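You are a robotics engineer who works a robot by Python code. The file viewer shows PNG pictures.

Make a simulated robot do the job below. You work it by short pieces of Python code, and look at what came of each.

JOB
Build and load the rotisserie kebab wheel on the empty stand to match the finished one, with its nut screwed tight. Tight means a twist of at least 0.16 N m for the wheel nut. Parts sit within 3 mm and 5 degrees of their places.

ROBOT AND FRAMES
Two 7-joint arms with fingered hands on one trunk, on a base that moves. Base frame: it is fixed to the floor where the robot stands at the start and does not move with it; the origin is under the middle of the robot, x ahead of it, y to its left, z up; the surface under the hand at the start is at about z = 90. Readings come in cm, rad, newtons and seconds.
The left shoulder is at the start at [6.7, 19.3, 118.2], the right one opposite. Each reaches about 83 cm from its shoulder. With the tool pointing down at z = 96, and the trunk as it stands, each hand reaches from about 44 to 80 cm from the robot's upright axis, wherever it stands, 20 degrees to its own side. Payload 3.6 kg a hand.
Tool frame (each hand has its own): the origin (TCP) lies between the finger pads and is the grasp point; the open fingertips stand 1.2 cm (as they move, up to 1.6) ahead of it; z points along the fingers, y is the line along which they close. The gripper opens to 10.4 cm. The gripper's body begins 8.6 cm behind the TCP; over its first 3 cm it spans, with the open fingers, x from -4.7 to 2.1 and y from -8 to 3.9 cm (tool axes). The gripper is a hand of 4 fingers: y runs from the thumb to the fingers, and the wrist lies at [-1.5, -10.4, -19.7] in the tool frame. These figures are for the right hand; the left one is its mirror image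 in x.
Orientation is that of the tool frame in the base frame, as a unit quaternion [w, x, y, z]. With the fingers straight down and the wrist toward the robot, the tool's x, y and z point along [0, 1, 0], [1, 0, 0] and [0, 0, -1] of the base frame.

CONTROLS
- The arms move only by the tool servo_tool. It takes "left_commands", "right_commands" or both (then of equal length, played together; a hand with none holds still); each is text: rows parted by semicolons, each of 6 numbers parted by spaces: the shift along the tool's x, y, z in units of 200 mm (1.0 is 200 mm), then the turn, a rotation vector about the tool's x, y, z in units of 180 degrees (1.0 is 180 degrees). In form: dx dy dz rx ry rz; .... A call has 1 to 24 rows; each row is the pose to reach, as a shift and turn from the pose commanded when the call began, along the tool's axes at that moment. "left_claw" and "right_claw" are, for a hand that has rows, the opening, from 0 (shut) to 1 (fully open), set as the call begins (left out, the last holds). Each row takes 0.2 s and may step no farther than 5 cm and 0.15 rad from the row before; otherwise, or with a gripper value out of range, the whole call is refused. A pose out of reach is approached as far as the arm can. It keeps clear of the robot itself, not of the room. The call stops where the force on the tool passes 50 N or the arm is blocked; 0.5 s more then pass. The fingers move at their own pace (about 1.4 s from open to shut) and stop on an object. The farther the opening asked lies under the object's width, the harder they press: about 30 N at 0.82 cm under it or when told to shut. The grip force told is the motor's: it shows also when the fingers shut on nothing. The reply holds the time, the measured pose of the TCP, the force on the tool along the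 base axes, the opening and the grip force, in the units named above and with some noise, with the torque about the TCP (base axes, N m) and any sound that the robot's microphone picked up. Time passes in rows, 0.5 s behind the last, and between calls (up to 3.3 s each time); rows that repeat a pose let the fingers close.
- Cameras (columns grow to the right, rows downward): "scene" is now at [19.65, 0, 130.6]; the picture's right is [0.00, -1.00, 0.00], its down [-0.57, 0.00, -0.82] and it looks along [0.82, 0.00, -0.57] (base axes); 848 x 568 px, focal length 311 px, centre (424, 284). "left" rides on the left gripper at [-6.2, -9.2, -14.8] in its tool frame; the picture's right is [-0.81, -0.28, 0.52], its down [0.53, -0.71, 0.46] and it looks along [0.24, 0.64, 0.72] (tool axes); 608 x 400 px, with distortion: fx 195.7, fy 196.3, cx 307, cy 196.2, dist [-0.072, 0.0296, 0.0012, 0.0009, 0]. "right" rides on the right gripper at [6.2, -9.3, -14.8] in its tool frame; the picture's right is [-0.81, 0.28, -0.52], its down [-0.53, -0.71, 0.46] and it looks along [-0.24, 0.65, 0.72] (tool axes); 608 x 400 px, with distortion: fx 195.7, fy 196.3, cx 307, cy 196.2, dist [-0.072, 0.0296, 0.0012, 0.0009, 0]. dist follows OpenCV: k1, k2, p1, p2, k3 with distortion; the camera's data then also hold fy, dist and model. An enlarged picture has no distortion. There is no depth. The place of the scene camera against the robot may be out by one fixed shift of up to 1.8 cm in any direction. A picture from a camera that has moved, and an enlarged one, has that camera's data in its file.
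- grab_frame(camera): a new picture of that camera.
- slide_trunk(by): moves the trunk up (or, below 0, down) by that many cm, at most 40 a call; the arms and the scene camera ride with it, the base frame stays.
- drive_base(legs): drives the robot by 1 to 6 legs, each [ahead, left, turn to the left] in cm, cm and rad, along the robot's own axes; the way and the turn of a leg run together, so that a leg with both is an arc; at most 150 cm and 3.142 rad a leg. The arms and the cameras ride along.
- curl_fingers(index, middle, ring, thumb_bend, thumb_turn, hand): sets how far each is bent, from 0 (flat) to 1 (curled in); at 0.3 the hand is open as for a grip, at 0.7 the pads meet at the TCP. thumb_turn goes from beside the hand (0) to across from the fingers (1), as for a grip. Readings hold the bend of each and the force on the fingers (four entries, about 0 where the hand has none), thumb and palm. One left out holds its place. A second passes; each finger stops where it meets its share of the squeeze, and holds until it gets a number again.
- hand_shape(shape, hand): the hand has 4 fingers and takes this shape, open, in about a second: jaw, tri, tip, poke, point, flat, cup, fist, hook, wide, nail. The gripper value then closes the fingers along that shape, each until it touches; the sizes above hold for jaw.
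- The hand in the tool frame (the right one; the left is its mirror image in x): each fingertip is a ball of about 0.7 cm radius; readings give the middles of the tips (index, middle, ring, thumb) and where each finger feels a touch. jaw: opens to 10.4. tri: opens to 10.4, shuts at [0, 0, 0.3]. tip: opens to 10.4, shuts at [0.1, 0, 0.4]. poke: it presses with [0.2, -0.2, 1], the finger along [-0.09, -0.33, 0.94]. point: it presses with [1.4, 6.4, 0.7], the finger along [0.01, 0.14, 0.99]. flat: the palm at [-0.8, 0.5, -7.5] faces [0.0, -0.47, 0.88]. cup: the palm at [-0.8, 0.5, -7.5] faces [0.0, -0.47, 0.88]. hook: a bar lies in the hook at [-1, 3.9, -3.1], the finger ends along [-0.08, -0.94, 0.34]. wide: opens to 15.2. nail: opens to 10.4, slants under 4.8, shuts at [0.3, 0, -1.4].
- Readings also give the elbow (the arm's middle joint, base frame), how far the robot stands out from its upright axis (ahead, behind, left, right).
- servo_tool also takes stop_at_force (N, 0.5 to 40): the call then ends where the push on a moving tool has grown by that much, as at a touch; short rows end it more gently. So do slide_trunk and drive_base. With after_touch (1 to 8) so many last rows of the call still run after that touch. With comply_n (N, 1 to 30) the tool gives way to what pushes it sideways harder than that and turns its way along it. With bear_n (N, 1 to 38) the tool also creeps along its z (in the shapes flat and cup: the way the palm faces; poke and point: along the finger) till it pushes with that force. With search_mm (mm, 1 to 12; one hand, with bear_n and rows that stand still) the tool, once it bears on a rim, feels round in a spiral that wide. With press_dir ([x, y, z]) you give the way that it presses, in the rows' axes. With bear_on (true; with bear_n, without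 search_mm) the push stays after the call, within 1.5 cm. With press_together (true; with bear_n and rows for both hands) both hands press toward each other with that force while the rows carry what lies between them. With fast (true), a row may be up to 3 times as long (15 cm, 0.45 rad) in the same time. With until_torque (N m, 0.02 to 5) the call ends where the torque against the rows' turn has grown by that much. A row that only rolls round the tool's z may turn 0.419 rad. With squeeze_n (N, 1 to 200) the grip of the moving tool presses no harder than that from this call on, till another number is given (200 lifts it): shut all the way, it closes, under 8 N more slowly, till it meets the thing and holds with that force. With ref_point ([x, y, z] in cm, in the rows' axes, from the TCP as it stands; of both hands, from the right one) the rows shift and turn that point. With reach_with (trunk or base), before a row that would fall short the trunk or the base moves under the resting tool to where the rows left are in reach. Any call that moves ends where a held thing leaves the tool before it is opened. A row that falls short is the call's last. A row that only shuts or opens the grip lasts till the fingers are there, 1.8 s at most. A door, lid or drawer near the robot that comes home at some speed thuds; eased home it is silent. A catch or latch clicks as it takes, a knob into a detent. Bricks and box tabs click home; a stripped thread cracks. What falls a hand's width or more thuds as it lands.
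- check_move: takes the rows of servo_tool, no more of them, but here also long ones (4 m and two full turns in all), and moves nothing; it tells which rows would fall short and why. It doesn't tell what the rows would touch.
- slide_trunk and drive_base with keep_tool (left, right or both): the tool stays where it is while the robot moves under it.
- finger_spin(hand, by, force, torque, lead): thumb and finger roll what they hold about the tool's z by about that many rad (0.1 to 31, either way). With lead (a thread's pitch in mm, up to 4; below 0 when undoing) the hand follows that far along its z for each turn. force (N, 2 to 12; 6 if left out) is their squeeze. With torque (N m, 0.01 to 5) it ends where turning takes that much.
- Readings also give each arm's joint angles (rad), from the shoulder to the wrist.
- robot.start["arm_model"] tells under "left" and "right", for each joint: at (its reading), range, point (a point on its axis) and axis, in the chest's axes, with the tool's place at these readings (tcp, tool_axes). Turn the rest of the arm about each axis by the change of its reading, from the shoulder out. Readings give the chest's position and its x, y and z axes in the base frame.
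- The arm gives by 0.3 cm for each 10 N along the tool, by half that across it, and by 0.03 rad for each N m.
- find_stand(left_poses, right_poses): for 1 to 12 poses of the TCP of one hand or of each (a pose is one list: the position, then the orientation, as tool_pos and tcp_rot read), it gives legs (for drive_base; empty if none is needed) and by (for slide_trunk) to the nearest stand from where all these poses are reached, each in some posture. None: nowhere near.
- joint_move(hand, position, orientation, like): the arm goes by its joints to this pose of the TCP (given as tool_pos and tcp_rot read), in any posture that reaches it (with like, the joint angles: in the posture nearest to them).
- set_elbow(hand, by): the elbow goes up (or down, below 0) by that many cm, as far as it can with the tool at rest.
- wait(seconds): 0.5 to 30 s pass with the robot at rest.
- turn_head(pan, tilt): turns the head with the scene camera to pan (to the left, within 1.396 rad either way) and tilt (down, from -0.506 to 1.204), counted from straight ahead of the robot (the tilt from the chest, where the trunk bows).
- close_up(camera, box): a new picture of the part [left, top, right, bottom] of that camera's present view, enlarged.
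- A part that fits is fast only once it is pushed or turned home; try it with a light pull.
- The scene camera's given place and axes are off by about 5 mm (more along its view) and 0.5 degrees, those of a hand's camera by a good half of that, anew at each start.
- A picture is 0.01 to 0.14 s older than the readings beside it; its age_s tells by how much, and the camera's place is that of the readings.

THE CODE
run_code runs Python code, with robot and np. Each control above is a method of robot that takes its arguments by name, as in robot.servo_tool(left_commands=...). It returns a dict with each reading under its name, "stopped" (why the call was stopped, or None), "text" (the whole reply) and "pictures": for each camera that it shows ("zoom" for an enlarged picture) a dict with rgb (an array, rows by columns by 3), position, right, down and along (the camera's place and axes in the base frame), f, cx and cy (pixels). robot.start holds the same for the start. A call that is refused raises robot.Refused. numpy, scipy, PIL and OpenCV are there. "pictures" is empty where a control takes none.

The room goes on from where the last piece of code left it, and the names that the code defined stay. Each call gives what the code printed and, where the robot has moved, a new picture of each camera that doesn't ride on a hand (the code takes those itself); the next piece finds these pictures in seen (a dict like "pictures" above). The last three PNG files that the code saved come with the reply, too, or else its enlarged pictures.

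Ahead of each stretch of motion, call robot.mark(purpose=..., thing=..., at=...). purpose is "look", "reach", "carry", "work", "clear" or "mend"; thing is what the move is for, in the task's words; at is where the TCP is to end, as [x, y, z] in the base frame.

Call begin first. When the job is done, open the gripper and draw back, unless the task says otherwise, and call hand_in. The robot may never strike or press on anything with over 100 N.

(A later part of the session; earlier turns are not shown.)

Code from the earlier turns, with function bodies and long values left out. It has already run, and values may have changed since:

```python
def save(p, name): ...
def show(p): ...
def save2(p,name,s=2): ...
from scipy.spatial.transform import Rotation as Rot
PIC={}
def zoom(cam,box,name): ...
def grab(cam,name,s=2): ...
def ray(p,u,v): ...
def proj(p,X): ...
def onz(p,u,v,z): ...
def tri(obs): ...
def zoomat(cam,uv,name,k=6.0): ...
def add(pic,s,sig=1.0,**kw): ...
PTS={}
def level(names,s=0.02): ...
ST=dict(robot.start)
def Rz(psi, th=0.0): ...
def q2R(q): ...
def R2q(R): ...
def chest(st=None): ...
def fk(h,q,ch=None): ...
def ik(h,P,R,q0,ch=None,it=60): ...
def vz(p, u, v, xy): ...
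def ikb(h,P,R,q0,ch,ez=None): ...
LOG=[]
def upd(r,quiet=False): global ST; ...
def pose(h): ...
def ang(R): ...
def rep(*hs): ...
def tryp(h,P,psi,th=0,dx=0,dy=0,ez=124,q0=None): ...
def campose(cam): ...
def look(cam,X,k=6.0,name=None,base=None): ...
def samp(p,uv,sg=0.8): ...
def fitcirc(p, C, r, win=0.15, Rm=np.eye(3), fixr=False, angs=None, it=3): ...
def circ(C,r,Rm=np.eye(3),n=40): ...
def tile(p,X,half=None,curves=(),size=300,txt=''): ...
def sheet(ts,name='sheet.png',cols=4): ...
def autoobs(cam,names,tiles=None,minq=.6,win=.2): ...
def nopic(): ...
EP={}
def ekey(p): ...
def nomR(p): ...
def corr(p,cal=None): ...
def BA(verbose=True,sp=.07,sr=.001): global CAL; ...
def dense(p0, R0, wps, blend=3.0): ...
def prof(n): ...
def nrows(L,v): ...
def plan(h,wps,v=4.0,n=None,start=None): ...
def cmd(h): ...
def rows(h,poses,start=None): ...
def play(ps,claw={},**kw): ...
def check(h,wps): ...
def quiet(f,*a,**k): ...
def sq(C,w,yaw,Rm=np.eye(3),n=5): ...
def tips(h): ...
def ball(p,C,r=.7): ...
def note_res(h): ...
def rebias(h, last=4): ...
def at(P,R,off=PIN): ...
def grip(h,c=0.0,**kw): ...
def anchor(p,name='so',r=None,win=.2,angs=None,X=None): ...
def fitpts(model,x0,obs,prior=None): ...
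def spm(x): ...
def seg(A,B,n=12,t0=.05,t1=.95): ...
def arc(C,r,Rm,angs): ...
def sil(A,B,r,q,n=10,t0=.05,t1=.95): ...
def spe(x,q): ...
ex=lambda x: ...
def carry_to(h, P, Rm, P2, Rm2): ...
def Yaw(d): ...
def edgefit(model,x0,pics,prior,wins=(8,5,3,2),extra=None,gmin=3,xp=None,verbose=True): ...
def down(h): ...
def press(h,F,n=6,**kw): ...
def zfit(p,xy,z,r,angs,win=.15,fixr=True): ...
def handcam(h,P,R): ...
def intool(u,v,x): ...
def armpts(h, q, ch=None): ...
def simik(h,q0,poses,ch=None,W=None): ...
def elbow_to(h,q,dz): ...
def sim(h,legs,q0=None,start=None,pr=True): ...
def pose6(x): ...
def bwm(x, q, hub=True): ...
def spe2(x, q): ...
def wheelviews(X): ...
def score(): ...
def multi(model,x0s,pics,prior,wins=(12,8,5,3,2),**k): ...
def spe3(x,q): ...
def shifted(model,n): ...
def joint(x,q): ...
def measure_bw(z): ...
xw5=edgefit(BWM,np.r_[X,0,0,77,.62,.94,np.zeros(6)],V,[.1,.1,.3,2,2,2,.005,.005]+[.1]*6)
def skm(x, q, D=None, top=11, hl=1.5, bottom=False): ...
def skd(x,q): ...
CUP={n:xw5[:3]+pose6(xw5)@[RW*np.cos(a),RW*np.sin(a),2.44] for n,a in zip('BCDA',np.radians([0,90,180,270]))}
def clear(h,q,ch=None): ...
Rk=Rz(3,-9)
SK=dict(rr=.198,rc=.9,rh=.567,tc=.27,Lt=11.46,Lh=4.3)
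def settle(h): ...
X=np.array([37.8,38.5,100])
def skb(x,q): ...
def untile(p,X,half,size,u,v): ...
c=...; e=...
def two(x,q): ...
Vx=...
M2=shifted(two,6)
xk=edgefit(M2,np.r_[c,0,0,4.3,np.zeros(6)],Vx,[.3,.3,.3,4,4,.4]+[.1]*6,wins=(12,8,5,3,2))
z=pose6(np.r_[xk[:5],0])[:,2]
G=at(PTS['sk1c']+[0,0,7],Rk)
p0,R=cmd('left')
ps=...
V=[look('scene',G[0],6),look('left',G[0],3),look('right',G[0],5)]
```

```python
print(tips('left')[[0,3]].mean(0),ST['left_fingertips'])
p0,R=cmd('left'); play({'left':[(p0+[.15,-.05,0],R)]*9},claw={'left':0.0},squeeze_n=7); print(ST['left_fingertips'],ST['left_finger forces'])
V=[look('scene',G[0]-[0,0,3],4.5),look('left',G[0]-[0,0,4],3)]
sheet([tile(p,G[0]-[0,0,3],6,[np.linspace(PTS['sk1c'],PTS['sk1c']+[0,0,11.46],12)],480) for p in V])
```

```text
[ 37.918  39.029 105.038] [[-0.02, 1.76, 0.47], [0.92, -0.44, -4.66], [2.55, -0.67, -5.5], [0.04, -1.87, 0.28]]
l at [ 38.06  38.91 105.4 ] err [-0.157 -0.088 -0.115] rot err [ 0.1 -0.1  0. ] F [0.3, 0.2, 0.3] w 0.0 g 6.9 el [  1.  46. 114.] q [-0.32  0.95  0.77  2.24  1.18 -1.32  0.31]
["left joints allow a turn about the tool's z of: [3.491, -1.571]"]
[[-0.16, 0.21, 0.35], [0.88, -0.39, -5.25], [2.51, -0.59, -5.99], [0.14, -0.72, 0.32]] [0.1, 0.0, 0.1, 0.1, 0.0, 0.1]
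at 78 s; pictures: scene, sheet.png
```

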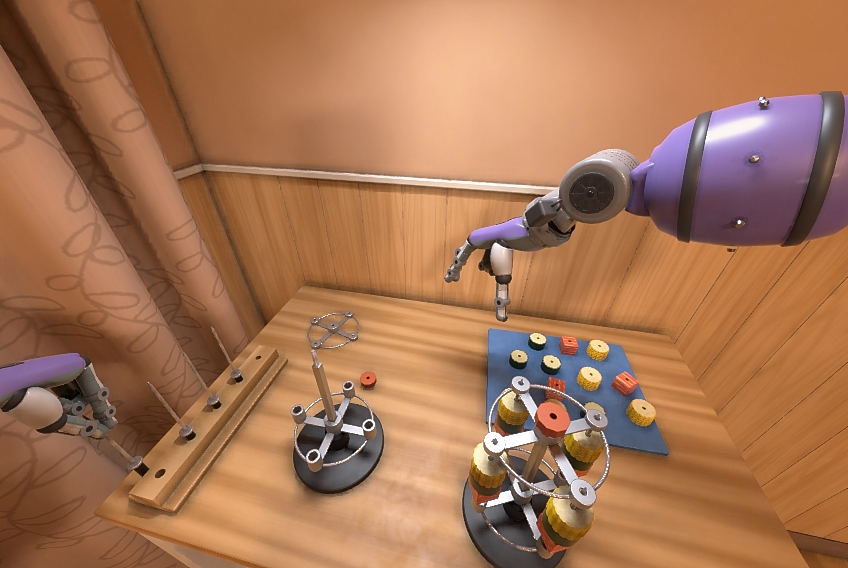

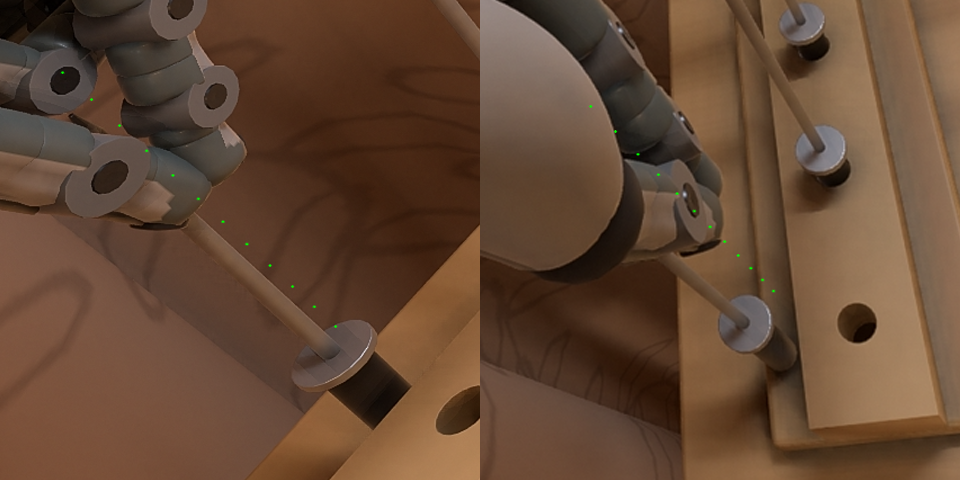

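```python
X=G[0]-[0,0,3]
c,e=tri([(corr(V[0]),*untile(V[0],G[0]-[0,0,3],6,480,333,352)),(corr(V[1]),*untile(V[1],G[0]-[0,0,3],6,480,264,322))]); print(c,e)
X=c; Vx=[look('scene',X+[0,0,2],6),look('scene',X+[0,0,9],6),look('left',X,4),look('right',X+[0,0,2],4),look('left',PTS['sk2c'],4),look('right',PTS['sk2c']+[0,0,4],5),look('scene',PTS['sk2c']+[0,0,4],6)]
xk2=edgefit(M2,np.r_[c,0,0,4.12,np.zeros(6)],Vx,[.3,.3,.3,4,4,.02]+[.1]*6,wins=(12,8,5,3,2))
z=pose6(np.r_[xk2[:5],0])[:,2]; print('tip',xk2[:3]+z*11.46,'foot',xk2[:3]-z*4.12,'shift',xk2[:3]-xk[:3],'tips',tips('left'))
sheet([tile(Vx[0],X,4,[M2(xk2,corr(Vx[0]))[:,:3]],450),tile(Vx[1],X+[0,0,9.5],3.5,[],450),tile(Vx[2],X-[0,0,1],3.5,[M2(xk2,corr(Vx[2]))[:,:3]],450)],cols=3)
```

```text
[38.476 40.659 95.785] [0.048 0.048]
edgefit [38.5   40.668 95.777  0.146  0.059  4.117 -0.044  0.036 -0.18   0.077 -0.048 -0.06 ] sd [0.007 0.012 0.015 0.119 0.074 0.019 0.02  0.009 0.049 0.009 0.075 0.051] inl ['104/145', '65/145', '102/145', '118/145', '112/145', '116/145', '100/145']
tip [ 38.512  40.639 107.237] foot [38.496 40.678 91.657] shift [ 0.428  1.675 -2.401] tips [[ 38.281  38.709 105.079]
 [ 37.574  40.571 110.449]
 [ 37.283  42.283 110.927]
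 [ 37.337  38.961 105.061]]
at 78 s; pictures: sheet.png
```

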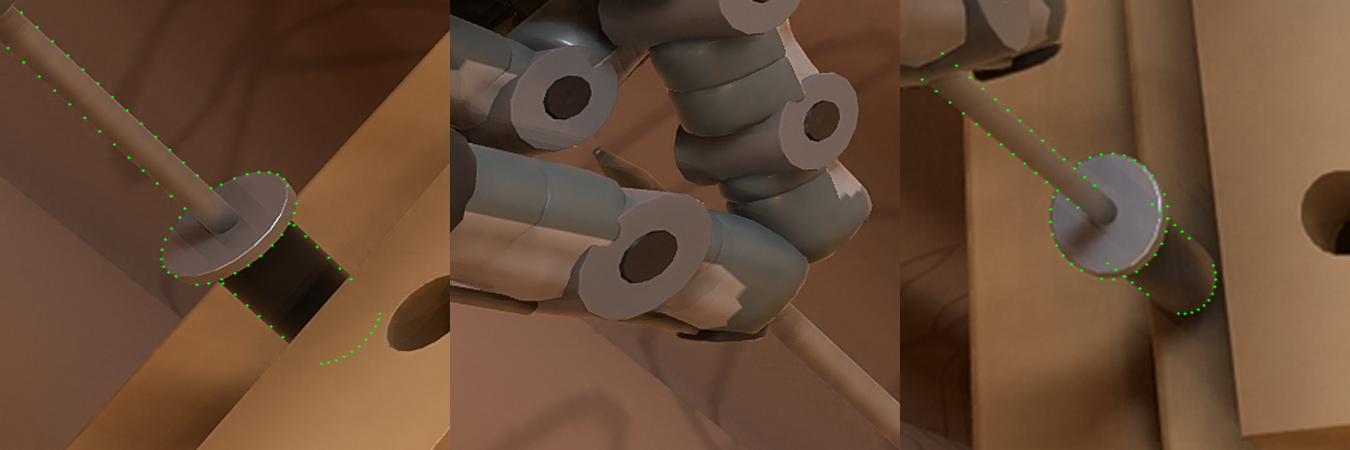

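```python
PTS['sk1c']=np.array([38.5,40.665,95.777]); G=at(PTS['sk1c']+[.12,-.03,7],Rk)
robot.mark(purpose='mend',thing='skewer',at=G[0].tolist())
p0,R=cmd('left')
ps=[(p0+[0,0,.5],R),(p0+[0,0,.8],R),(p0+[0,0,.9],R)]+plan('left',[(np.r_[G[0][:2],p0[2]+.9],R,.5),G],v=1.0,start=(p0+[0,0,.9],R))
print(clear('left',simik('left',ST['left_joint angles'],ps)[-1][0]))
play({'left':ps},claw={'left':.13}); print(tips('left')[[0,3]].mean(0),ST['left_fingertips'])
V=[look('scene',G[0],6),look('left',G[0],3)]
sheet([tile(p,G[0]+[0,0,0],3.5,[tips('left')[[0,3]],np.linspace(PTS['sk1c'],PTS['sk1c']+[0,0,11.46],12)],480) for p in V])
```

```text
(np.float64(5.208851641395285), np.float64(5.156016944203245))
l at [ 38.31  40.76 103.12] err [-0.307  0.067 -0.022] rot err [ 0.1 -0.1  0. ] F [0.8, -0.1, -0.3] w 1.3 g 0.1 el [  0.  45. 114.] q [-0.35  0.94  0.74  2.17  1.17 -1.25  0.23]
["left joints allow a turn about the tool's z of: [3.316, -2.443]"]
[ 38.396  40.668 102.766] [[-0.1, 1.47, 0.42], [0.91, -0.38, -4.73], [2.53, -0.71, -5.55], [0.02, -1.31, 0.31]]
at 81 s; pictures: scene, sheet.png
```

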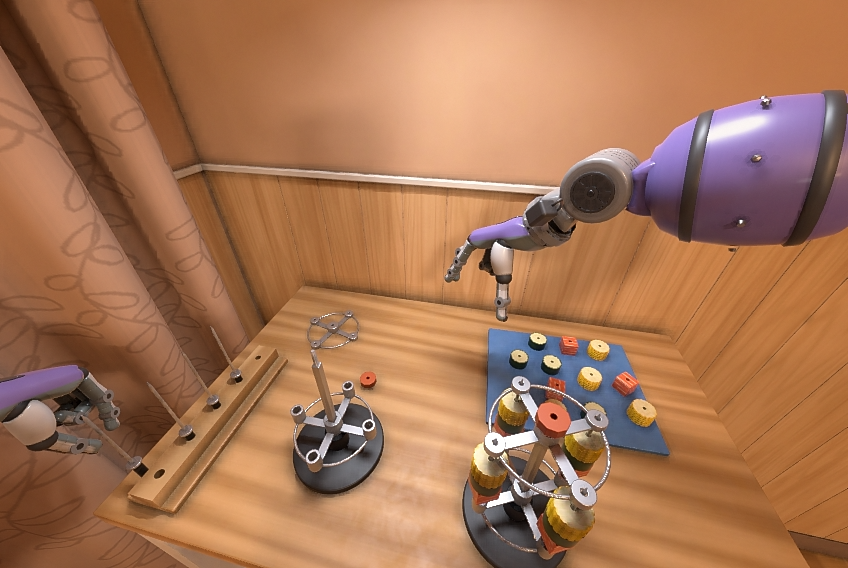

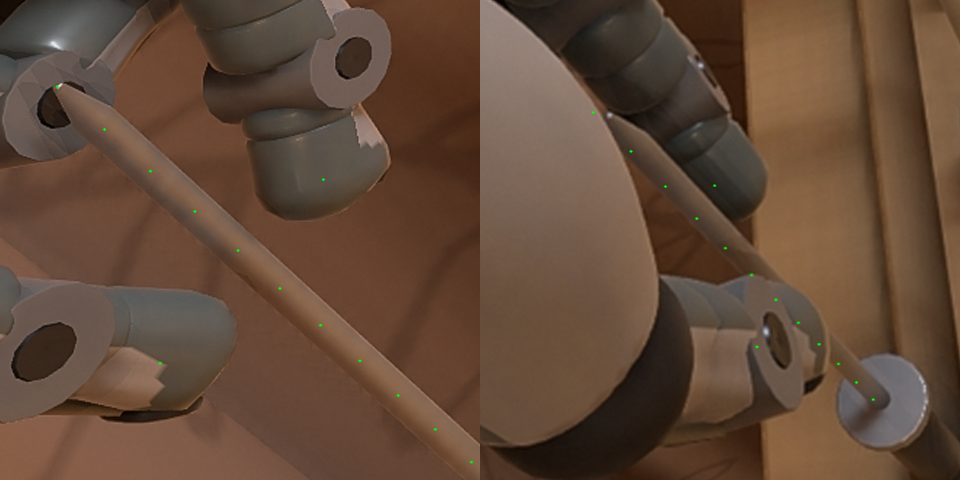

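```python
p0,R=cmd('left'); play({'left':[(p0+[0,.04,0],R)]*7},claw={'left':0.0},squeeze_n=7); print(ST['left_fingertips'],ST['left_finger forces'])
V=[look('scene',G[0]-[0,0,3],4.5),look('left',G[0]-[0,0,4],3)]
sheet([tile(p,G[0]-[0,0,3],6,[np.linspace(PTS['sk1c'],PTS['sk1c']+[0,0,11.46],12)],480) for p in V])
```

```text
l at [ 38.34  40.76 103.14] err [-0.277  0.027 -0.002] rot err [ 0.1 -0.1  0. ] F [0.6, 0.0, 1.3] w 0.0 g 7.4 el [  0.  46. 114.] q [-0.35  0.94  0.74  2.17  1.17 -1.25  0.24]
["left joints allow a turn about the tool's z of: [3.316, -2.443]"]
[[-0.22, 0.14, 0.29], [0.9, -0.36, -5.79], [2.56, -0.37, -6.52], [0.05, -0.52, 0.13]] [0.0, 0.0, 0.1, 0.0, 0.0, 0.0]
at 84 s; pictures: scene, sheet.png
```

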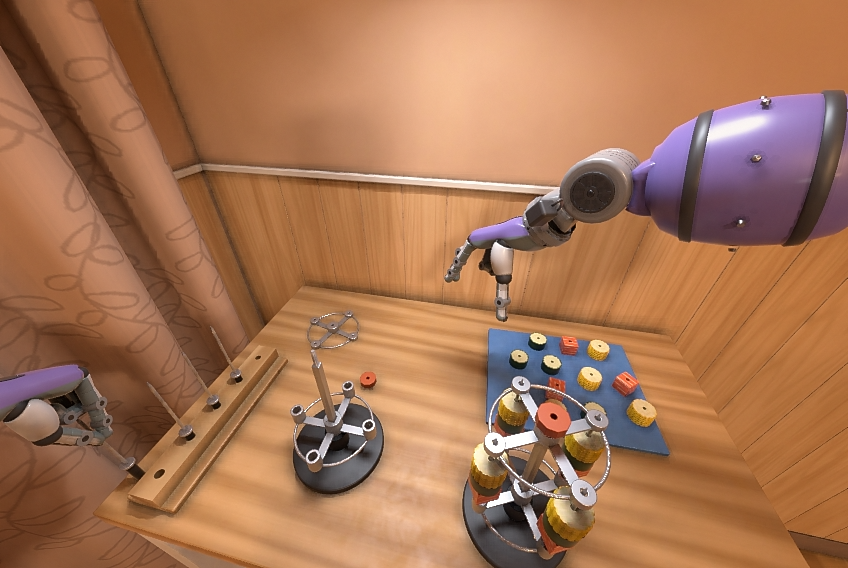

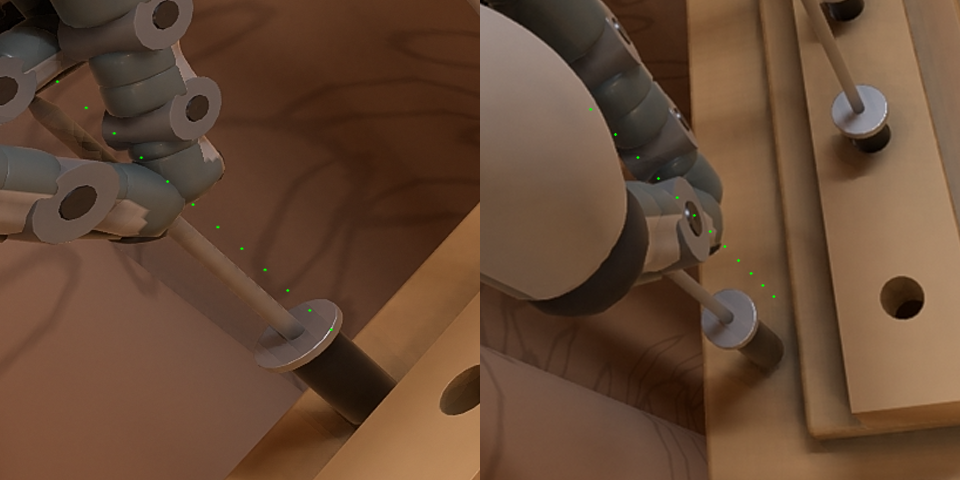

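```python
c,e=tri([(corr(V[0]),*untile(V[0],G[0]-[0,0,3],6,480,295,332)),(corr(V[1]),*untile(V[1],G[0]-[0,0,3],6,480,248,318))]); print(c,e)
X=c; Vx=[look('scene',X+[0,0,2],6),look('scene',X+[0,0,9],6),look('left',X,4),look('right',X+[0,0,2],4),look('left',PTS['sk2c'],4),look('right',PTS['sk2c']+[0,0,4],5),look('scene',PTS['sk2c']+[0,0,4],6)]
xk3=edgefit(M2,np.r_[c,0,0,4.12,np.zeros(6)],Vx,[.3,.3,.3,4,4,.02]+[.1]*6,wins=(12,8,5,3,2))
z=pose6(np.r_[xk3[:5],0])[:,2]; d=xk3[:3]-xk2[:3]; print('tip',xk3[:3]+z*11.46,'foot',xk3[:3]-z*4.12,'shift',d,np.degrees(np.arctan2(d[1],d[0])),'to edge',(np.array([34.06,45.88])-xk3[:2])@[.225,.974])
print([ (l['t'],l['chest position']) for l in LOG[-6:]])
sheet([tile(Vx[0],X,4,[M2(xk3,corr(Vx[0]))[:,:3]],450),tile(Vx[1],X+[0,0,9.5],3.5,[],450),tile(Vx[2],X-[0,0,1],3.5,[M2(xk3,corr(Vx[2]))[:,:3]],450)],cols=3)
PTS['sk1c']=xk3[:3].copy(); p0,R=cmd('left')
for psi in [70,80]:
    Rq=Rz(psi,-9); G=at(PTS['sk1c']+[0,0,7],Rq)
    sim('left',[[(p0+[0,0,5.5],R,1),(G[0]+[0,0,7],Rq,1),G],[(G[0]+[0,0,8],Rq),([36,27,112],Rz(10,-9)),at(CUP['D']+[0,0,12],Rz(-50,-9))]])
```

```text
[38.816 42.383 94.881] [0.041 0.041]
edgefit [38.959 42.586 94.605  0.057  0.005  4.118 -0.005 -0.108  0.104  0.076 -0.048 -0.06 ] sd [0.007 0.014 0.016 0.156 0.087 0.017 0.02  0.007 0.046 0.009 0.077 0.053] inl ['84/145', '53/145', '69/145', '117/145', '79/145', '120/145', '94/145']
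tip [ 38.96   42.575 106.065] foot [38.958 42.59  90.485] shift [ 0.459  1.919 -1.172] 76.55044759676682 to edge 2.1059160271930404
[(71.1, [5.42, 0.02, 129.63]), (72.4, [5.42, 0.03, 129.63]), (75.0, [5.42, 0.03, 129.63]), (77.2, [5.42, 0.03, 129.63]), (81.1, [5.48, 0.03, 129.55]), (83.4, [5.48, 0.03, 129.55])]
 -> [ 38.9  42.6 102. ] [70. -9.  0.] model 3.9 curtain 4.1 err 0.001 margin j4 0.12 el [  6.  49. 120.] q [-0.21  1.24  0.28  2.33  0.58 -1.69  1.83]
 -> [ 42.5   8.1 110.7] [-50.  -9.   0.] model 4.3 curtain 3.1 err 0.110 margin j1 0.02 el [ 26.  44. 133.] q [-1.13  2.12  1.34  2.22  1.55 -0.82  0.4 ]
 -> [ 38.9  42.6 102. ] [80. -9.  0.] model 3.5 curtain 3.1 err 0.001 margin j4 0.12 el [  9.  50. 125.] q [ 0.02  1.44 -0.04  2.31  0.7  -1.71  2.17]
 -> [ 42.5   8.1 110.7] [-50.  -9.   0.] model 3.9 curtain 3.1 err 0.112 margin j1 0.02 el [ 26.  44. 133.] q [-1.13  2.12  1.34  2.22  1.55 -0.82  0.4 ]
at 84 s; pictures: sheet.png
```

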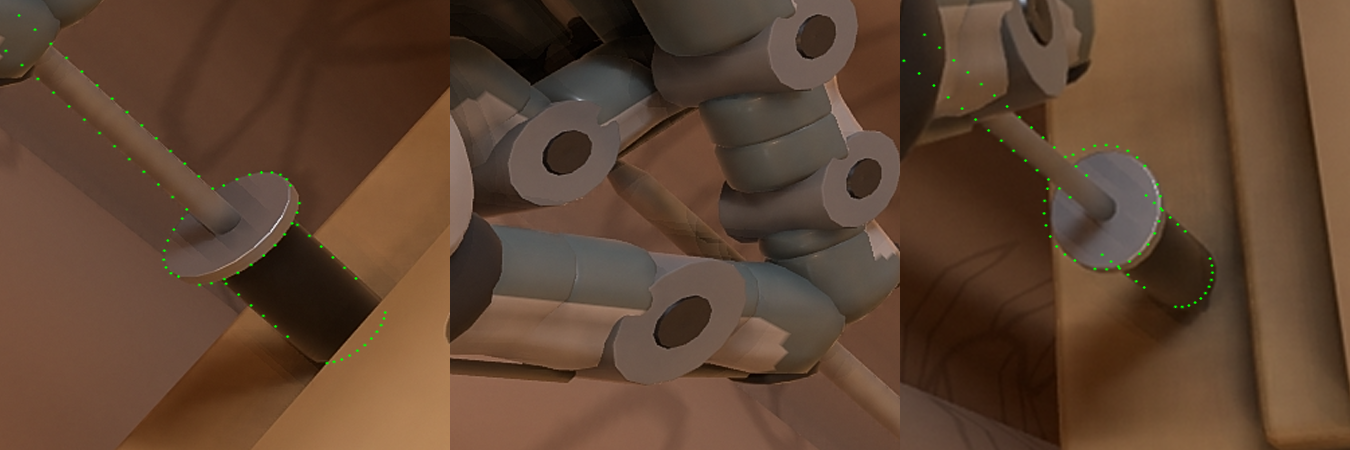

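```python
G=at(PTS['sk2c']+[.12,0,7],Rk); p0,R=cmd('left')
robot.mark(purpose='reach',thing='skewer',at=G[0].tolist())
W=[(p0+[0,0,6.5],R,1.5),(G[0]+[0,0,6.8],Rk,1.5),G]; sim('left',[W])
play({'left':[(p0+[0,0,.6],R)]+plan('left',W,v=2.5,start=(p0+[0,0,.6],R))},claw={'left':.16}); print(tips('left')[[0,3]].mean(0),ST['left_fingertips'])
V=[look('scene',G[0],6),look('left',G[0],3),look('right',G[0],6)]
sheet([tile(p,G[0]+[0,0,0],3.5,[tips('left')[[0,3]],np.linspace(PTS['sk2c'],PTS['sk2c']+[0,0,11.46],12)],450) for p in V])
```

```text
-> [ 43.3  36.4 103.1] [ 3. -9.  0.] model 3.0 curtain 4.0 err 0.001 margin j4 0.32 el [  5.  49. 119.] q [-0.25  1.2   0.46  2.16  1.1  -1.08  0.53]
l at [ 43.13  36.29 103.08] err [-0.2   -0.081 -0.063] rot err [ 0.1 -0.1  0. ] F [0.2, -0.8, -0.1] w 1.55 g 0.0 el [  5.  49. 119.] q [-0.24  1.19  0.45  2.16  1.09 -1.08  0.53]
["left joints allow a turn about the tool's z of: [3.491, -2.269]"]
[ 43.035  36.198 102.719] [[-0.07, 1.48, 0.4], [0.95, -0.45, -4.66], [2.56, -0.67, -5.46], [0.01, -1.68, 0.34]]
at 87 s; pictures: scene, sheet.png
```

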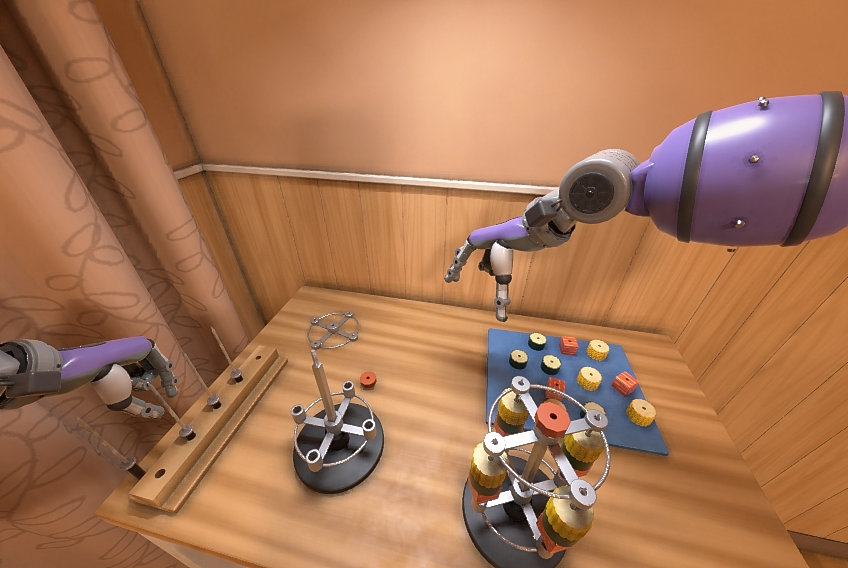

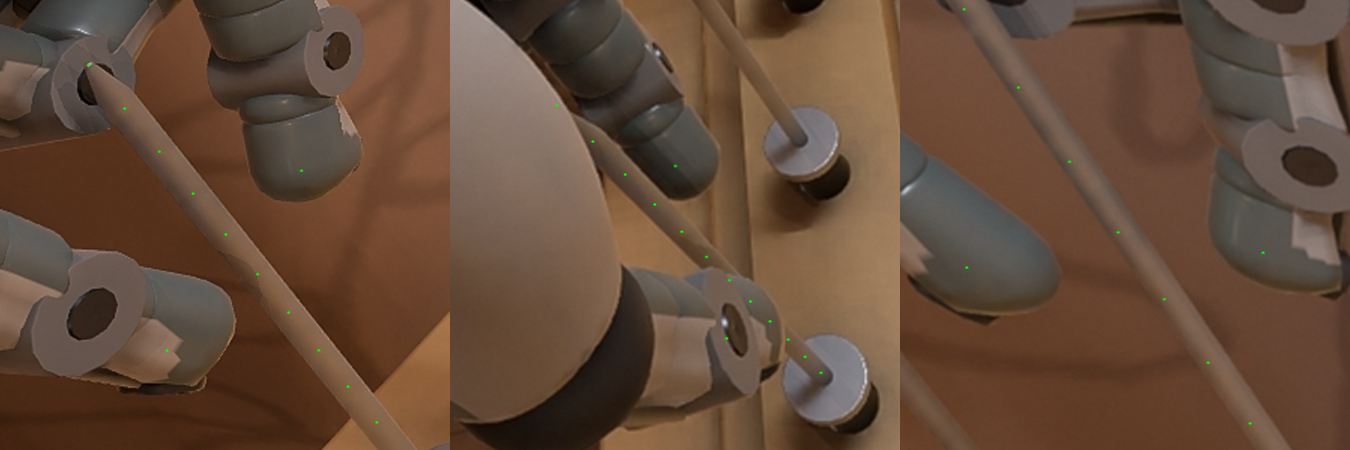

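```python
p0,R=cmd('left'); play({'left':[(p0+[.08,.05,0],R)]*4},claw={'left':0.0},squeeze_n=7); print(ST['left_fingertips'],ST['left_finger forces'])
V=[look('scene',G[0]-[0,0,3],4.5),look('left',G[0]-[0,0,4],3),look('right',G[0]-[0,0,1],5)]
sheet([tile(p,G[0]-[0,0,2],6,[np.linspace(PTS['sk2c'],PTS['sk2c']+[0,0,11.46],12)],450) for p in V])
```

```text
l at [ 43.28  36.35 103.19] err [-0.13  -0.071  0.047] rot err [ 0.1 -0.1  0. ] F [-0.1, -0.2, 0.4] w 0.01 g 3.2 el [  5.  49. 119.] q [-0.24  1.19  0.44  2.15  1.1  -1.08  0.53]
["left joints allow a turn about the tool's z of: [3.491, -2.269]"]
[[-0.15, 0.47, 0.54], [0.89, -0.51, -5.35], [2.52, -0.61, -6.05], [-0.03, -0.97, 0.35]] [2.9, 0.0, 0.1, 0.0, 2.9, 0.0]
at 88 s; pictures: scene, sheet.png
```

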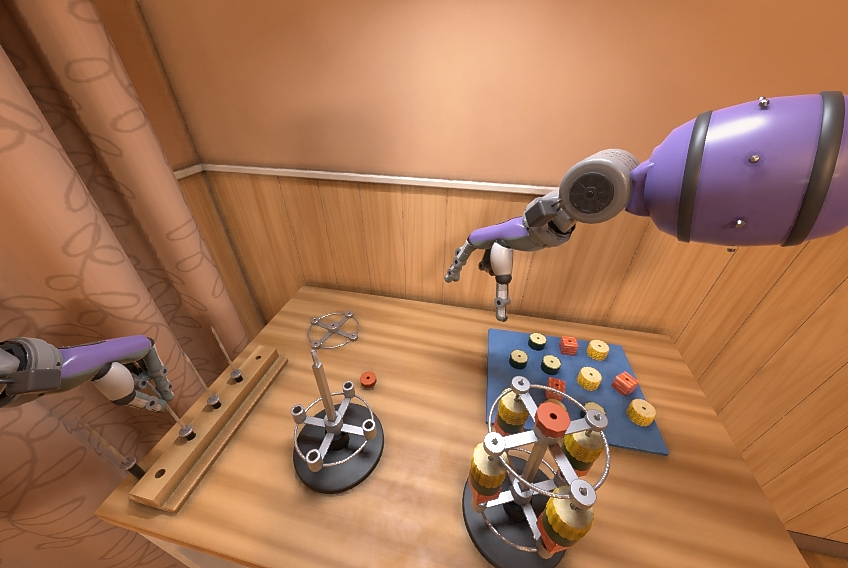

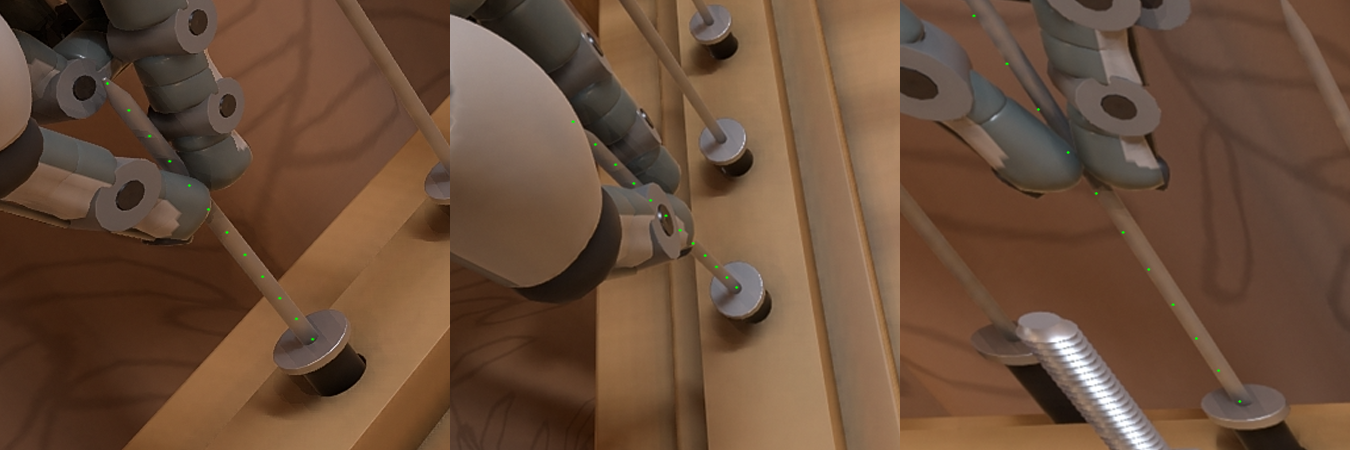

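```python
p0,R=cmd('left')
robot.mark(purpose='carry',thing='skewer',at=(CUP['D']+[0,0,12]).tolist())
play({'left':plan('left',[(p0+[0,0,4.5],R)],v=1.6)},squeeze_n=4.5); print(ST['left_fingertips'],ST['left_finger forces'])
def inhand(X,refs,x0t=(0,0),show=True,cams=('scene','left','right')):
    # skewer with its collar near X, fitted together with a fixed reference so that each hand camera's shift is found
    V=[look('scene',X+[0,0,1],6),look('scene',X+[0,0,7],6)]+[look(c,X+[0,0,0],4) for c in cams[1:]]+([look('right',X+[0,0,7],4)] if 'right' in cams else [])
    m=shifted(lambda x,q:np.vstack([skm(x,q,dict(SK,Lh=4.12),top=6.2,hl=3.6,bottom=True),refs(q)]),5)
    x=multi(m,[np.r_[X+[a,b,0],x0t,np.zeros(6)] for a,b in[(0,0),(.3,0),(-.3,0),(0,.3),(0,-.3)]],V,[.4,.4,.25,4,4]+[.1]*6,wins=(14,9,5,3,2))
    if show: sheet([tile(p,x[:3]-[0,0,2],4.2,[m(x,corr(p))[:,:3]],420) for p in [V[0]]+V[2:len(cams)+1]])
    Rm=pose6(np.r_[x[:5],0]); return x[:3]-Rm[:,2]*4.12,Rm
foot,Rm=inhand(PTS['sk2c']+[0,0,4.5],lambda q:skm(np.r_[PTS['sk3c'],0,0],q,hl=1.8)); print(foot,tips('left')[[0,3]].mean(0),foot+Rm[:,2]*11.1)
```

```text
l at [ 43.17  36.38 107.45] err [-0.24  -0.041 -0.193] rot err [ 0.1 -0.1  0. ] F [0.3, 0.3, -0.6] w 0.01 g 2.6 el [  6.  49. 120.] q [-0.21  1.23  0.55  2.18  1.19 -1.19  0.54]
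["left joints allow a turn about the tool's z of: [3.491, -2.967]"]
[[-0.19, 0.52, 0.4], [0.89, -0.51, -5.35], [2.52, -0.61, -6.05], [-0.03, -0.97, 0.35]] [2.9, 0.0, 0.1, 0.1, 2.8, 0.0]
edgefit [ 42.932  36.501 100.153  -0.126   2.532  -0.114   0.011  -0.194   0.087  -0.061  -0.047] sd [0.01  0.013 0.017 0.131 0.099 0.028 0.013 0.069 0.007 0.071 0.049] inl ['130/145', '108/145', '120/145', '139/145', '59/145']
[42.75  36.492 96.037] [ 42.955  36.202 107.096] [ 43.24   36.517 107.126]
at 90 s; pictures: scene, sheet.png
```

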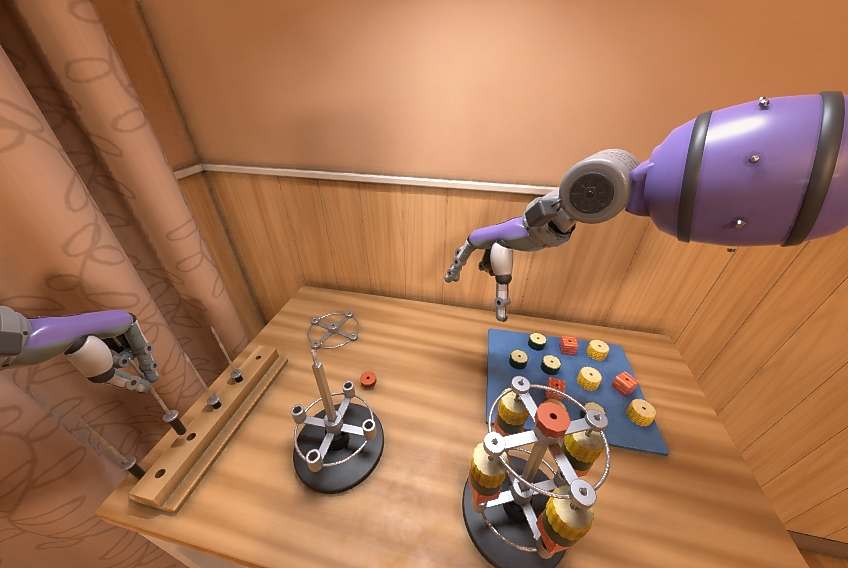

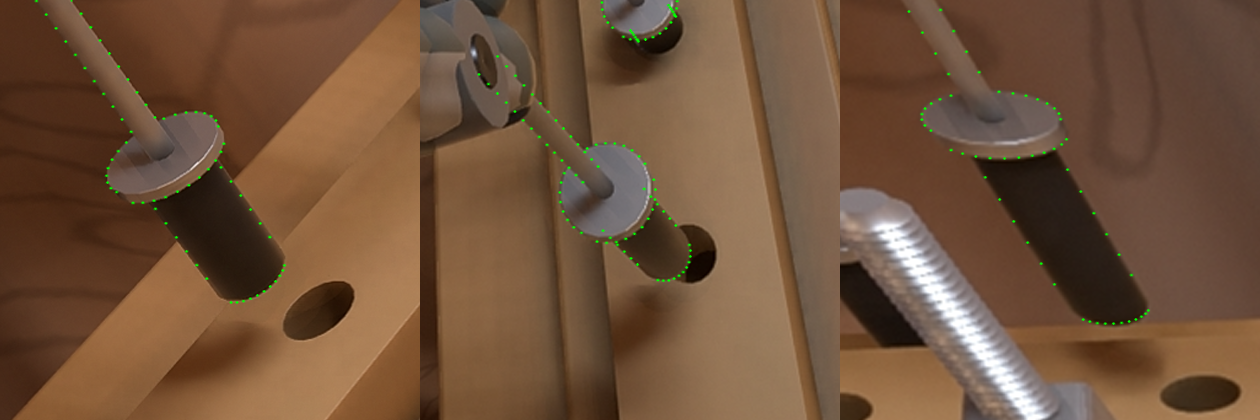

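```python
P=foot+Rm[:,2]*11.1; V=[look('scene',P,6),look('left',P,5),look('right',P,6)]
sheet([tile(p,P+[0,0,.5],2.2,[tips('left')[[0,3]],np.linspace(foot,foot+Rm[:,2]*15.58,30)],480) for p in V])
p,R=pose('left'); print('rod in tool',R.T@(P-p))
```

```text
rod in tool [0.182 0.077 0.3  ]
at 90 s; pictures: sheet.png
```

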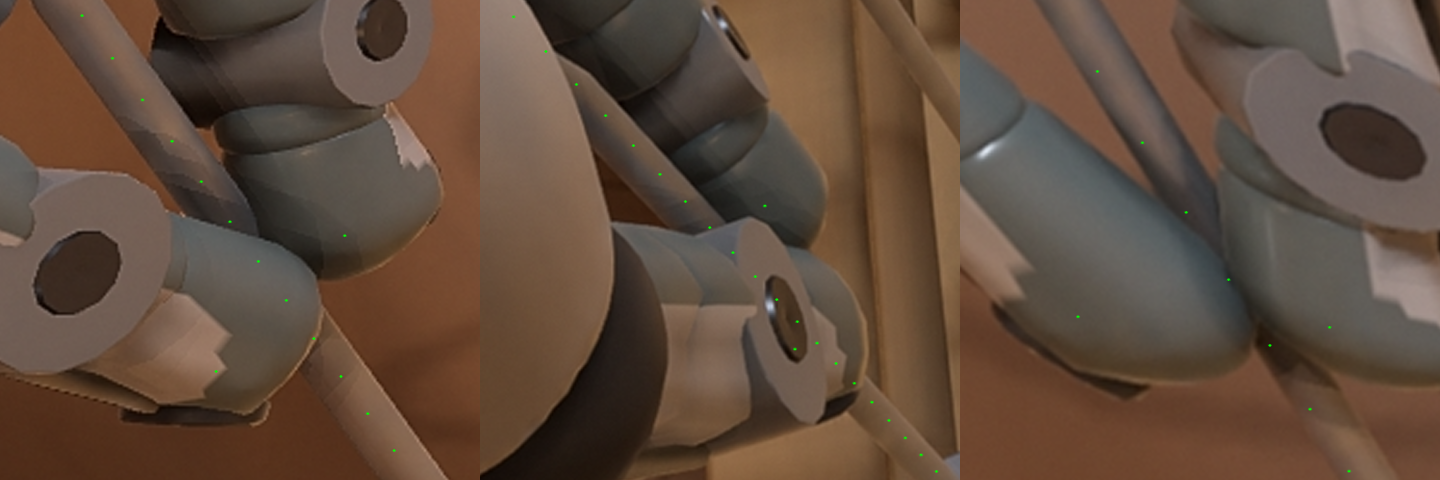

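```python
def cupref(q):
    Rm=pose6(xw5); E=[]
    for c in CUP.values(): E+=[arc(c,.62,Rm,np.arange(0,360,30)),sil(c-Rm[:,2]*1.8,c-Rm[:,2]*.15,.94,q,4)]
    return np.vstack(E)
G=carry_to('left',foot,Rm,CUP['D']+[0,0,.7],Yaw(-53)); print(G[0],ang(G[1]))
p0,R=cmd('left'); W=[([42,28,113],Rz(-12,-9),5),([39.6,13,113],Rz(-45,-9),3),(G[0]+[0,0,1.5],G[1],1),G]; sim('left',[W])
play({'left':plan('left',W,v=2.8)}); print(ST['left_fingertips'],ST['left_finger forces'],clear('left',ST['left_joint angles']))
foot,Rm=inhand(CUP['D']+[0,0,4.82],cupref); print('foot-cup',foot-CUP['D'])
```

```text
[ 42.483   7.879 110.676] [-50.     -9.005  -2.53 ]
 -> [ 42.5   7.9 110.7] [-50.  -9.  -3.] model 5.2 curtain 3.0 err 0.001 margin j4 0.15 el [ 25.  41. 143.] q [-0.59  2.31  0.66  2.24  1.71 -0.35  0.38]
l at [ 42.49   7.83 110.67] err [ 0.007 -0.049 -0.006] rot err [-0. -0. -0.] F [-0.4, 0.7, 0.0] w 0.01 g 4.8 el [ 25.  41. 143.] q [-0.59  2.31  0.67  2.25  1.7  -0.36  0.38]
["left joints allow a turn about the tool's z of: [0.0, 0.0]"]
[[-0.18, 0.28, 0.37], [0.89, -0.4, -4.98], [2.48, -0.67, -5.8], [0.13, -0.7, 0.32]] [0.0, 0.0, 0.0, 0.0, 0.1, 0.0] (np.float64(5.116925325637298), np.float64(7.275307576637871))
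edgefit [ 42.487   8.433 102.892   1.772  -0.286   0.08   -0.242   0.096  -0.004  -0.101  -0.131] sd [0.011 0.008 0.023 0.108 0.15  0.034 0.017 0.074 0.012 0.039 0.046] inl ['48/158', '34/158', '39/158', '57/158', '41/158']
foot-cup [0.036 0.506 0.422]
at 96 s; pictures: scene, sheet.png
```

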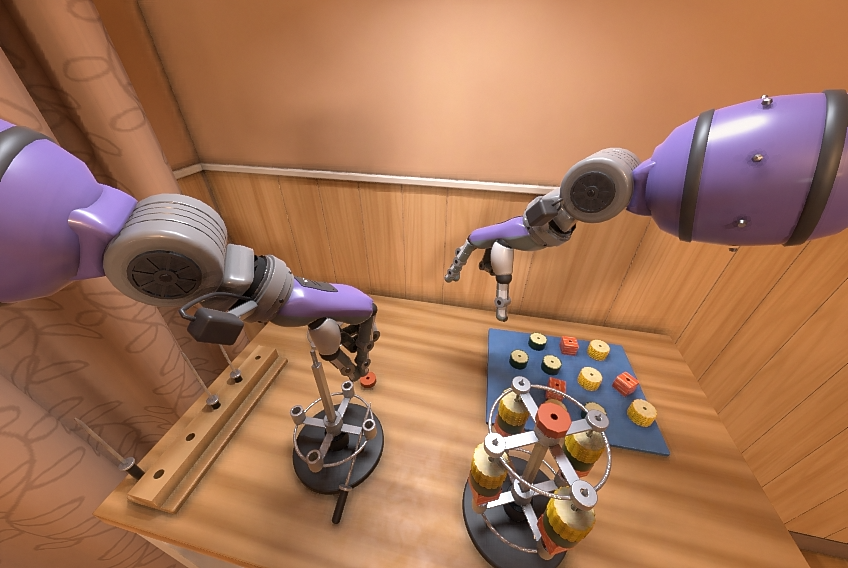

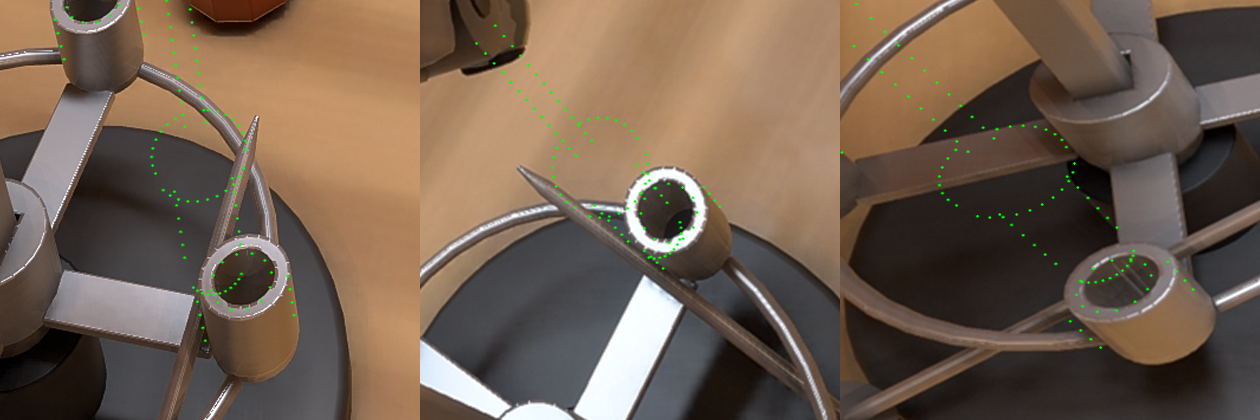

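```python
Xs=np.array([39,8,94.]); V=[look('scene',Xs,3.6),look('left',Xs,2.2),look('right',Xs,2.6)]
sheet([tile(p,Xs,10,[],500) for p in V])
```

```text
at 100 s; pictures: sheet.png
```

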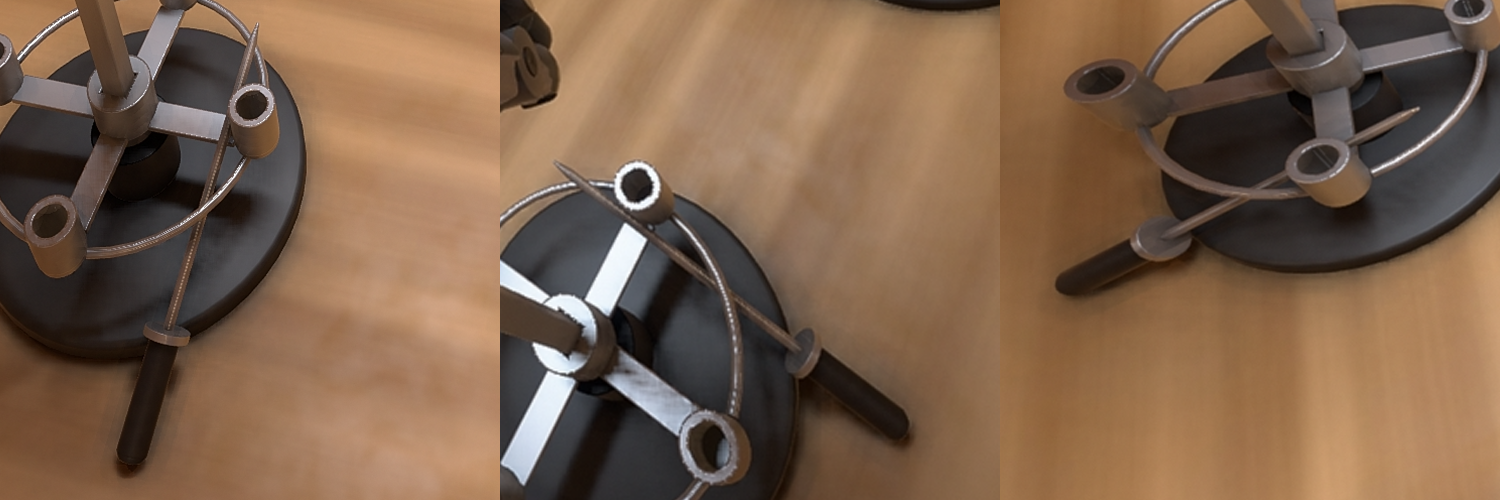

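```python
MP={};MR={}
for h in ['left','right']:
    eps={ekey(p):p for p in PIC.values() if p['cam']==h}; Ps=[];Rs=[]
    for k,p in eps.items():
        best=min([robot.start]+LOG,key=lambda l:np.linalg.norm(handcam(h,np.array(l[h+'_tool_pos']),q2R(l[h+'_tcp_rot']))['position']-p['position']))
        P=np.array(best[h+'_tool_pos']); R=q2R(best[h+'_tcp_rot']); Ps.append(R.T@(p['position']-P)); Rs.append(R.T@nomR(p))
    MP[h]=np.mean(Ps,0); MR[h]=Rot.from_matrix(Rs).mean().as_matrix(); print(h,len(Ps),MP[h],np.std(Ps,0))
def toolof(p):
    h=p['cam']; R=nomR(p)@MR[h].T; return np.array(p['position'])+EP.get(ekey(p),np.zeros(6))[:3]-R@MP[h],R
def rod_in_tool(p,C,verbose=True):
    # upright skewer with its collar near C, seen by a hand camera: where its rod crosses the pinch plane, in tool axes
    x=edgefit(lambda x,q:skm(x,q,hl=1.5,top=10),np.r_[C,0,0],[p],[.3,.3,.01,.01,.01],wins=(10,6,3,2),verbose=False)
    P,R=toolof(p); o=R.T@(x[:3]-P); d=R.T@[0,0,1.]; return o+d*(.37-o[2])/d[2],edgefit.inl
cands=[(k,p) for k,p in PIC.items() if p['cam']=='left' and k.startswith('v') and 500<p['f']<650]
for C in [np.array([37.87,37.52,95.76]),np.array([38.07,38.99,98.15]),np.array([38.5,40.665,95.777]),PTS['sk2c']]:
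    for k,p in cands:
        P,R=toolof(p)
        if np.linalg.norm(P-(C+[0,0,7.37]))<.6:
            o,inl=rod_in_tool(p,C); print(C,k,o,inl)
nopic()
```

```text
left 32 [ -6.319  -9.368 -14.853] [0.068 0.093 0.099]
right 22 [  6.293  -9.273 -14.921] [0.042 0.064 0.089]
[37.87 37.52 95.76] v199 [-0.031  0.048  0.37 ] ['46/67']
[38.07 38.99 98.15] v212 [0.017 0.149 0.37 ] ['43/67']
[38.07 38.99 98.15] v215 [0.191 0.003 0.37 ] ['22/67']
[38.5   40.665 95.777] v224 [-0.03   0.095  0.37 ] ['43/67']
[38.5   40.665 95.777] v226 [0.249 0.012 0.37 ] ['22/67']
[43.213 36.314 95.777] v235 [0.105 0.026 0.37 ] ['37/67']
[43.213 36.314 95.777] v238 [ 0.027 -0.305  0.37 ] ['48/67']
at 100 s; pictures: none.png
```

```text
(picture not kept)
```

```python
G=at(PTS['sk3c']+[.12,.1,7],Rk); p0,R=cmd('left')
robot.mark(purpose='reach',thing='skewer',at=G[0].tolist())
W=[(p0+[0,1,5],R,3),([45,26,115],Rz(-15,-9),5),(G[0]+[0,0,6.5],Rk,1.5),G]; sim('left',[W])
play({'left':plan('left',W,v=3.8)},claw={'left':.14},squeeze_n=9); print(tips('left')[[0,3]].mean(0),ST['left_fingertips'])
Lp=look('left',G[0]-[0,0,3],3); print(rod_in_tool(Lp,PTS['sk3c'])); nopic()
```

```text
-> [ 48.7  35.3 103.1] [ 3. -9.  0.] model 3.1 curtain 2.2 err 0.001 margin j4 0.26 el [ 13.  50. 133.] q [-0.38  1.75  0.27  2.    1.18 -0.61  0.86]
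l at [ 48.48  35.26 102.96] err [-0.21  -0.037 -0.164] rot err [0.1 0.2 0.2] F [-0.5, -0.2, 0.3] w 1.18 g 0.0 el [ 13.  50. 133.] q [-0.35  1.75  0.23  2.01  1.17 -0.61  0.87]
["left joints allow a turn about the tool's z of: [0.175, -2.967]"]
[ 48.411  35.217 102.546] [[0.03, 1.34, 0.43], [0.82, -0.36, -4.67], [2.55, -0.67, -5.6], [0.02, -1.48, 0.4]]
(array([-0.177, -0.027,  0.37 ]), ['42/67'])
at 104 s; pictures: scene, none.png
```

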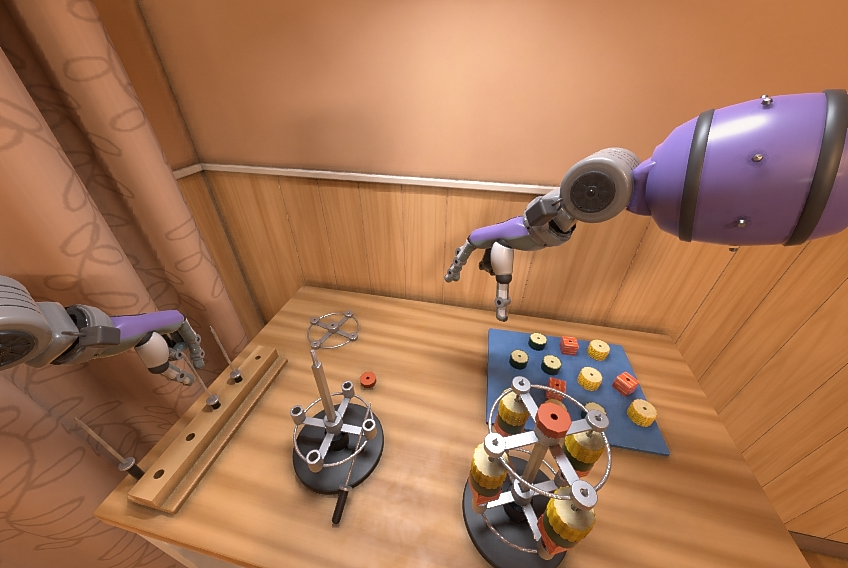

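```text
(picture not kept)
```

```python
def rodpose(C,tag=''):
    V=[look('scene',C+[0,0,1],6),look('scene',C+[0,0,7],6),look('left',C+[0,0,2],3),look('right',C+[0,0,1],5),look('right',C+[0,0,8],5)]
    m=shifted(lambda x,q:np.vstack([skm(x,q,top=6.2,hl=1.8),sil(x[:3]+pose6(np.r_[x[:5],0])[:,2]*8.3,x[:3]+pose6(np.r_[x[:5],0])[:,2]*10.5,.198,q,8),skm(np.r_[PTS['sk4c'],0,0],q,hl=1.8)]),5)
    x=edgefit(m,np.r_[C,0,0,np.zeros(6)],V,[.3,.3,.2,3,3]+[.1]*6,wins=(10,6,3,2),verbose=False); z=pose6(np.r_[x[:5],0])[:,2]
    P,R=toolof(V[2]); o=R.T@(x[:3]+x[5:8]-P); d=R.T@z; print(tag,'t',ST['t'],'collar',x[:5],'rod in tool',o+d*(.37-o[2])/d[2],'w',ST['left_width'],'ff',ST['left_finger forces'],'tips',ST['left_fingertips'][0],ST['left_fingertips'][3],edgefit.inl); return x,V
p0,R=cmd('left'); play({'left':[(p0+[0,-.05,0],R)]*4},claw={'left':.018})
x,V=rodpose(PTS['sk3c'],'closed')
P=x[:3]+[0,0,6.8]; sheet([tile(p,P,2.2,[],420) for p in(V[1],V[2],V[4])])
```

```text
l at [ 48.53  35.25 102.97] err [-0.16   0.003 -0.154] rot err [0.1 0.2 0.2] F [-0.2, -0.9, 0.7] w 0.09 g 9.5 el [ 13.  50. 133.] q [-0.35  1.75  0.23  2.01  1.17 -0.61  0.88]
["left joints allow a turn about the tool's z of: [0.175, -2.967]"]
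closed t 105.6 collar [48.547 35.139 95.814 -0.26   0.464] rod in tool [-0.108  0.039  0.37 ] w 0.09 ff [8.1, 0.0, 0.1, 0.1, 8.0, 0.0] tips [-0.1, 0.67, 0.34] [-0.01, -0.7, 0.35] ['128/150', '141/150', '101/150', '130/150', '97/150']
at 106 s; pictures: scene, sheet.png
```

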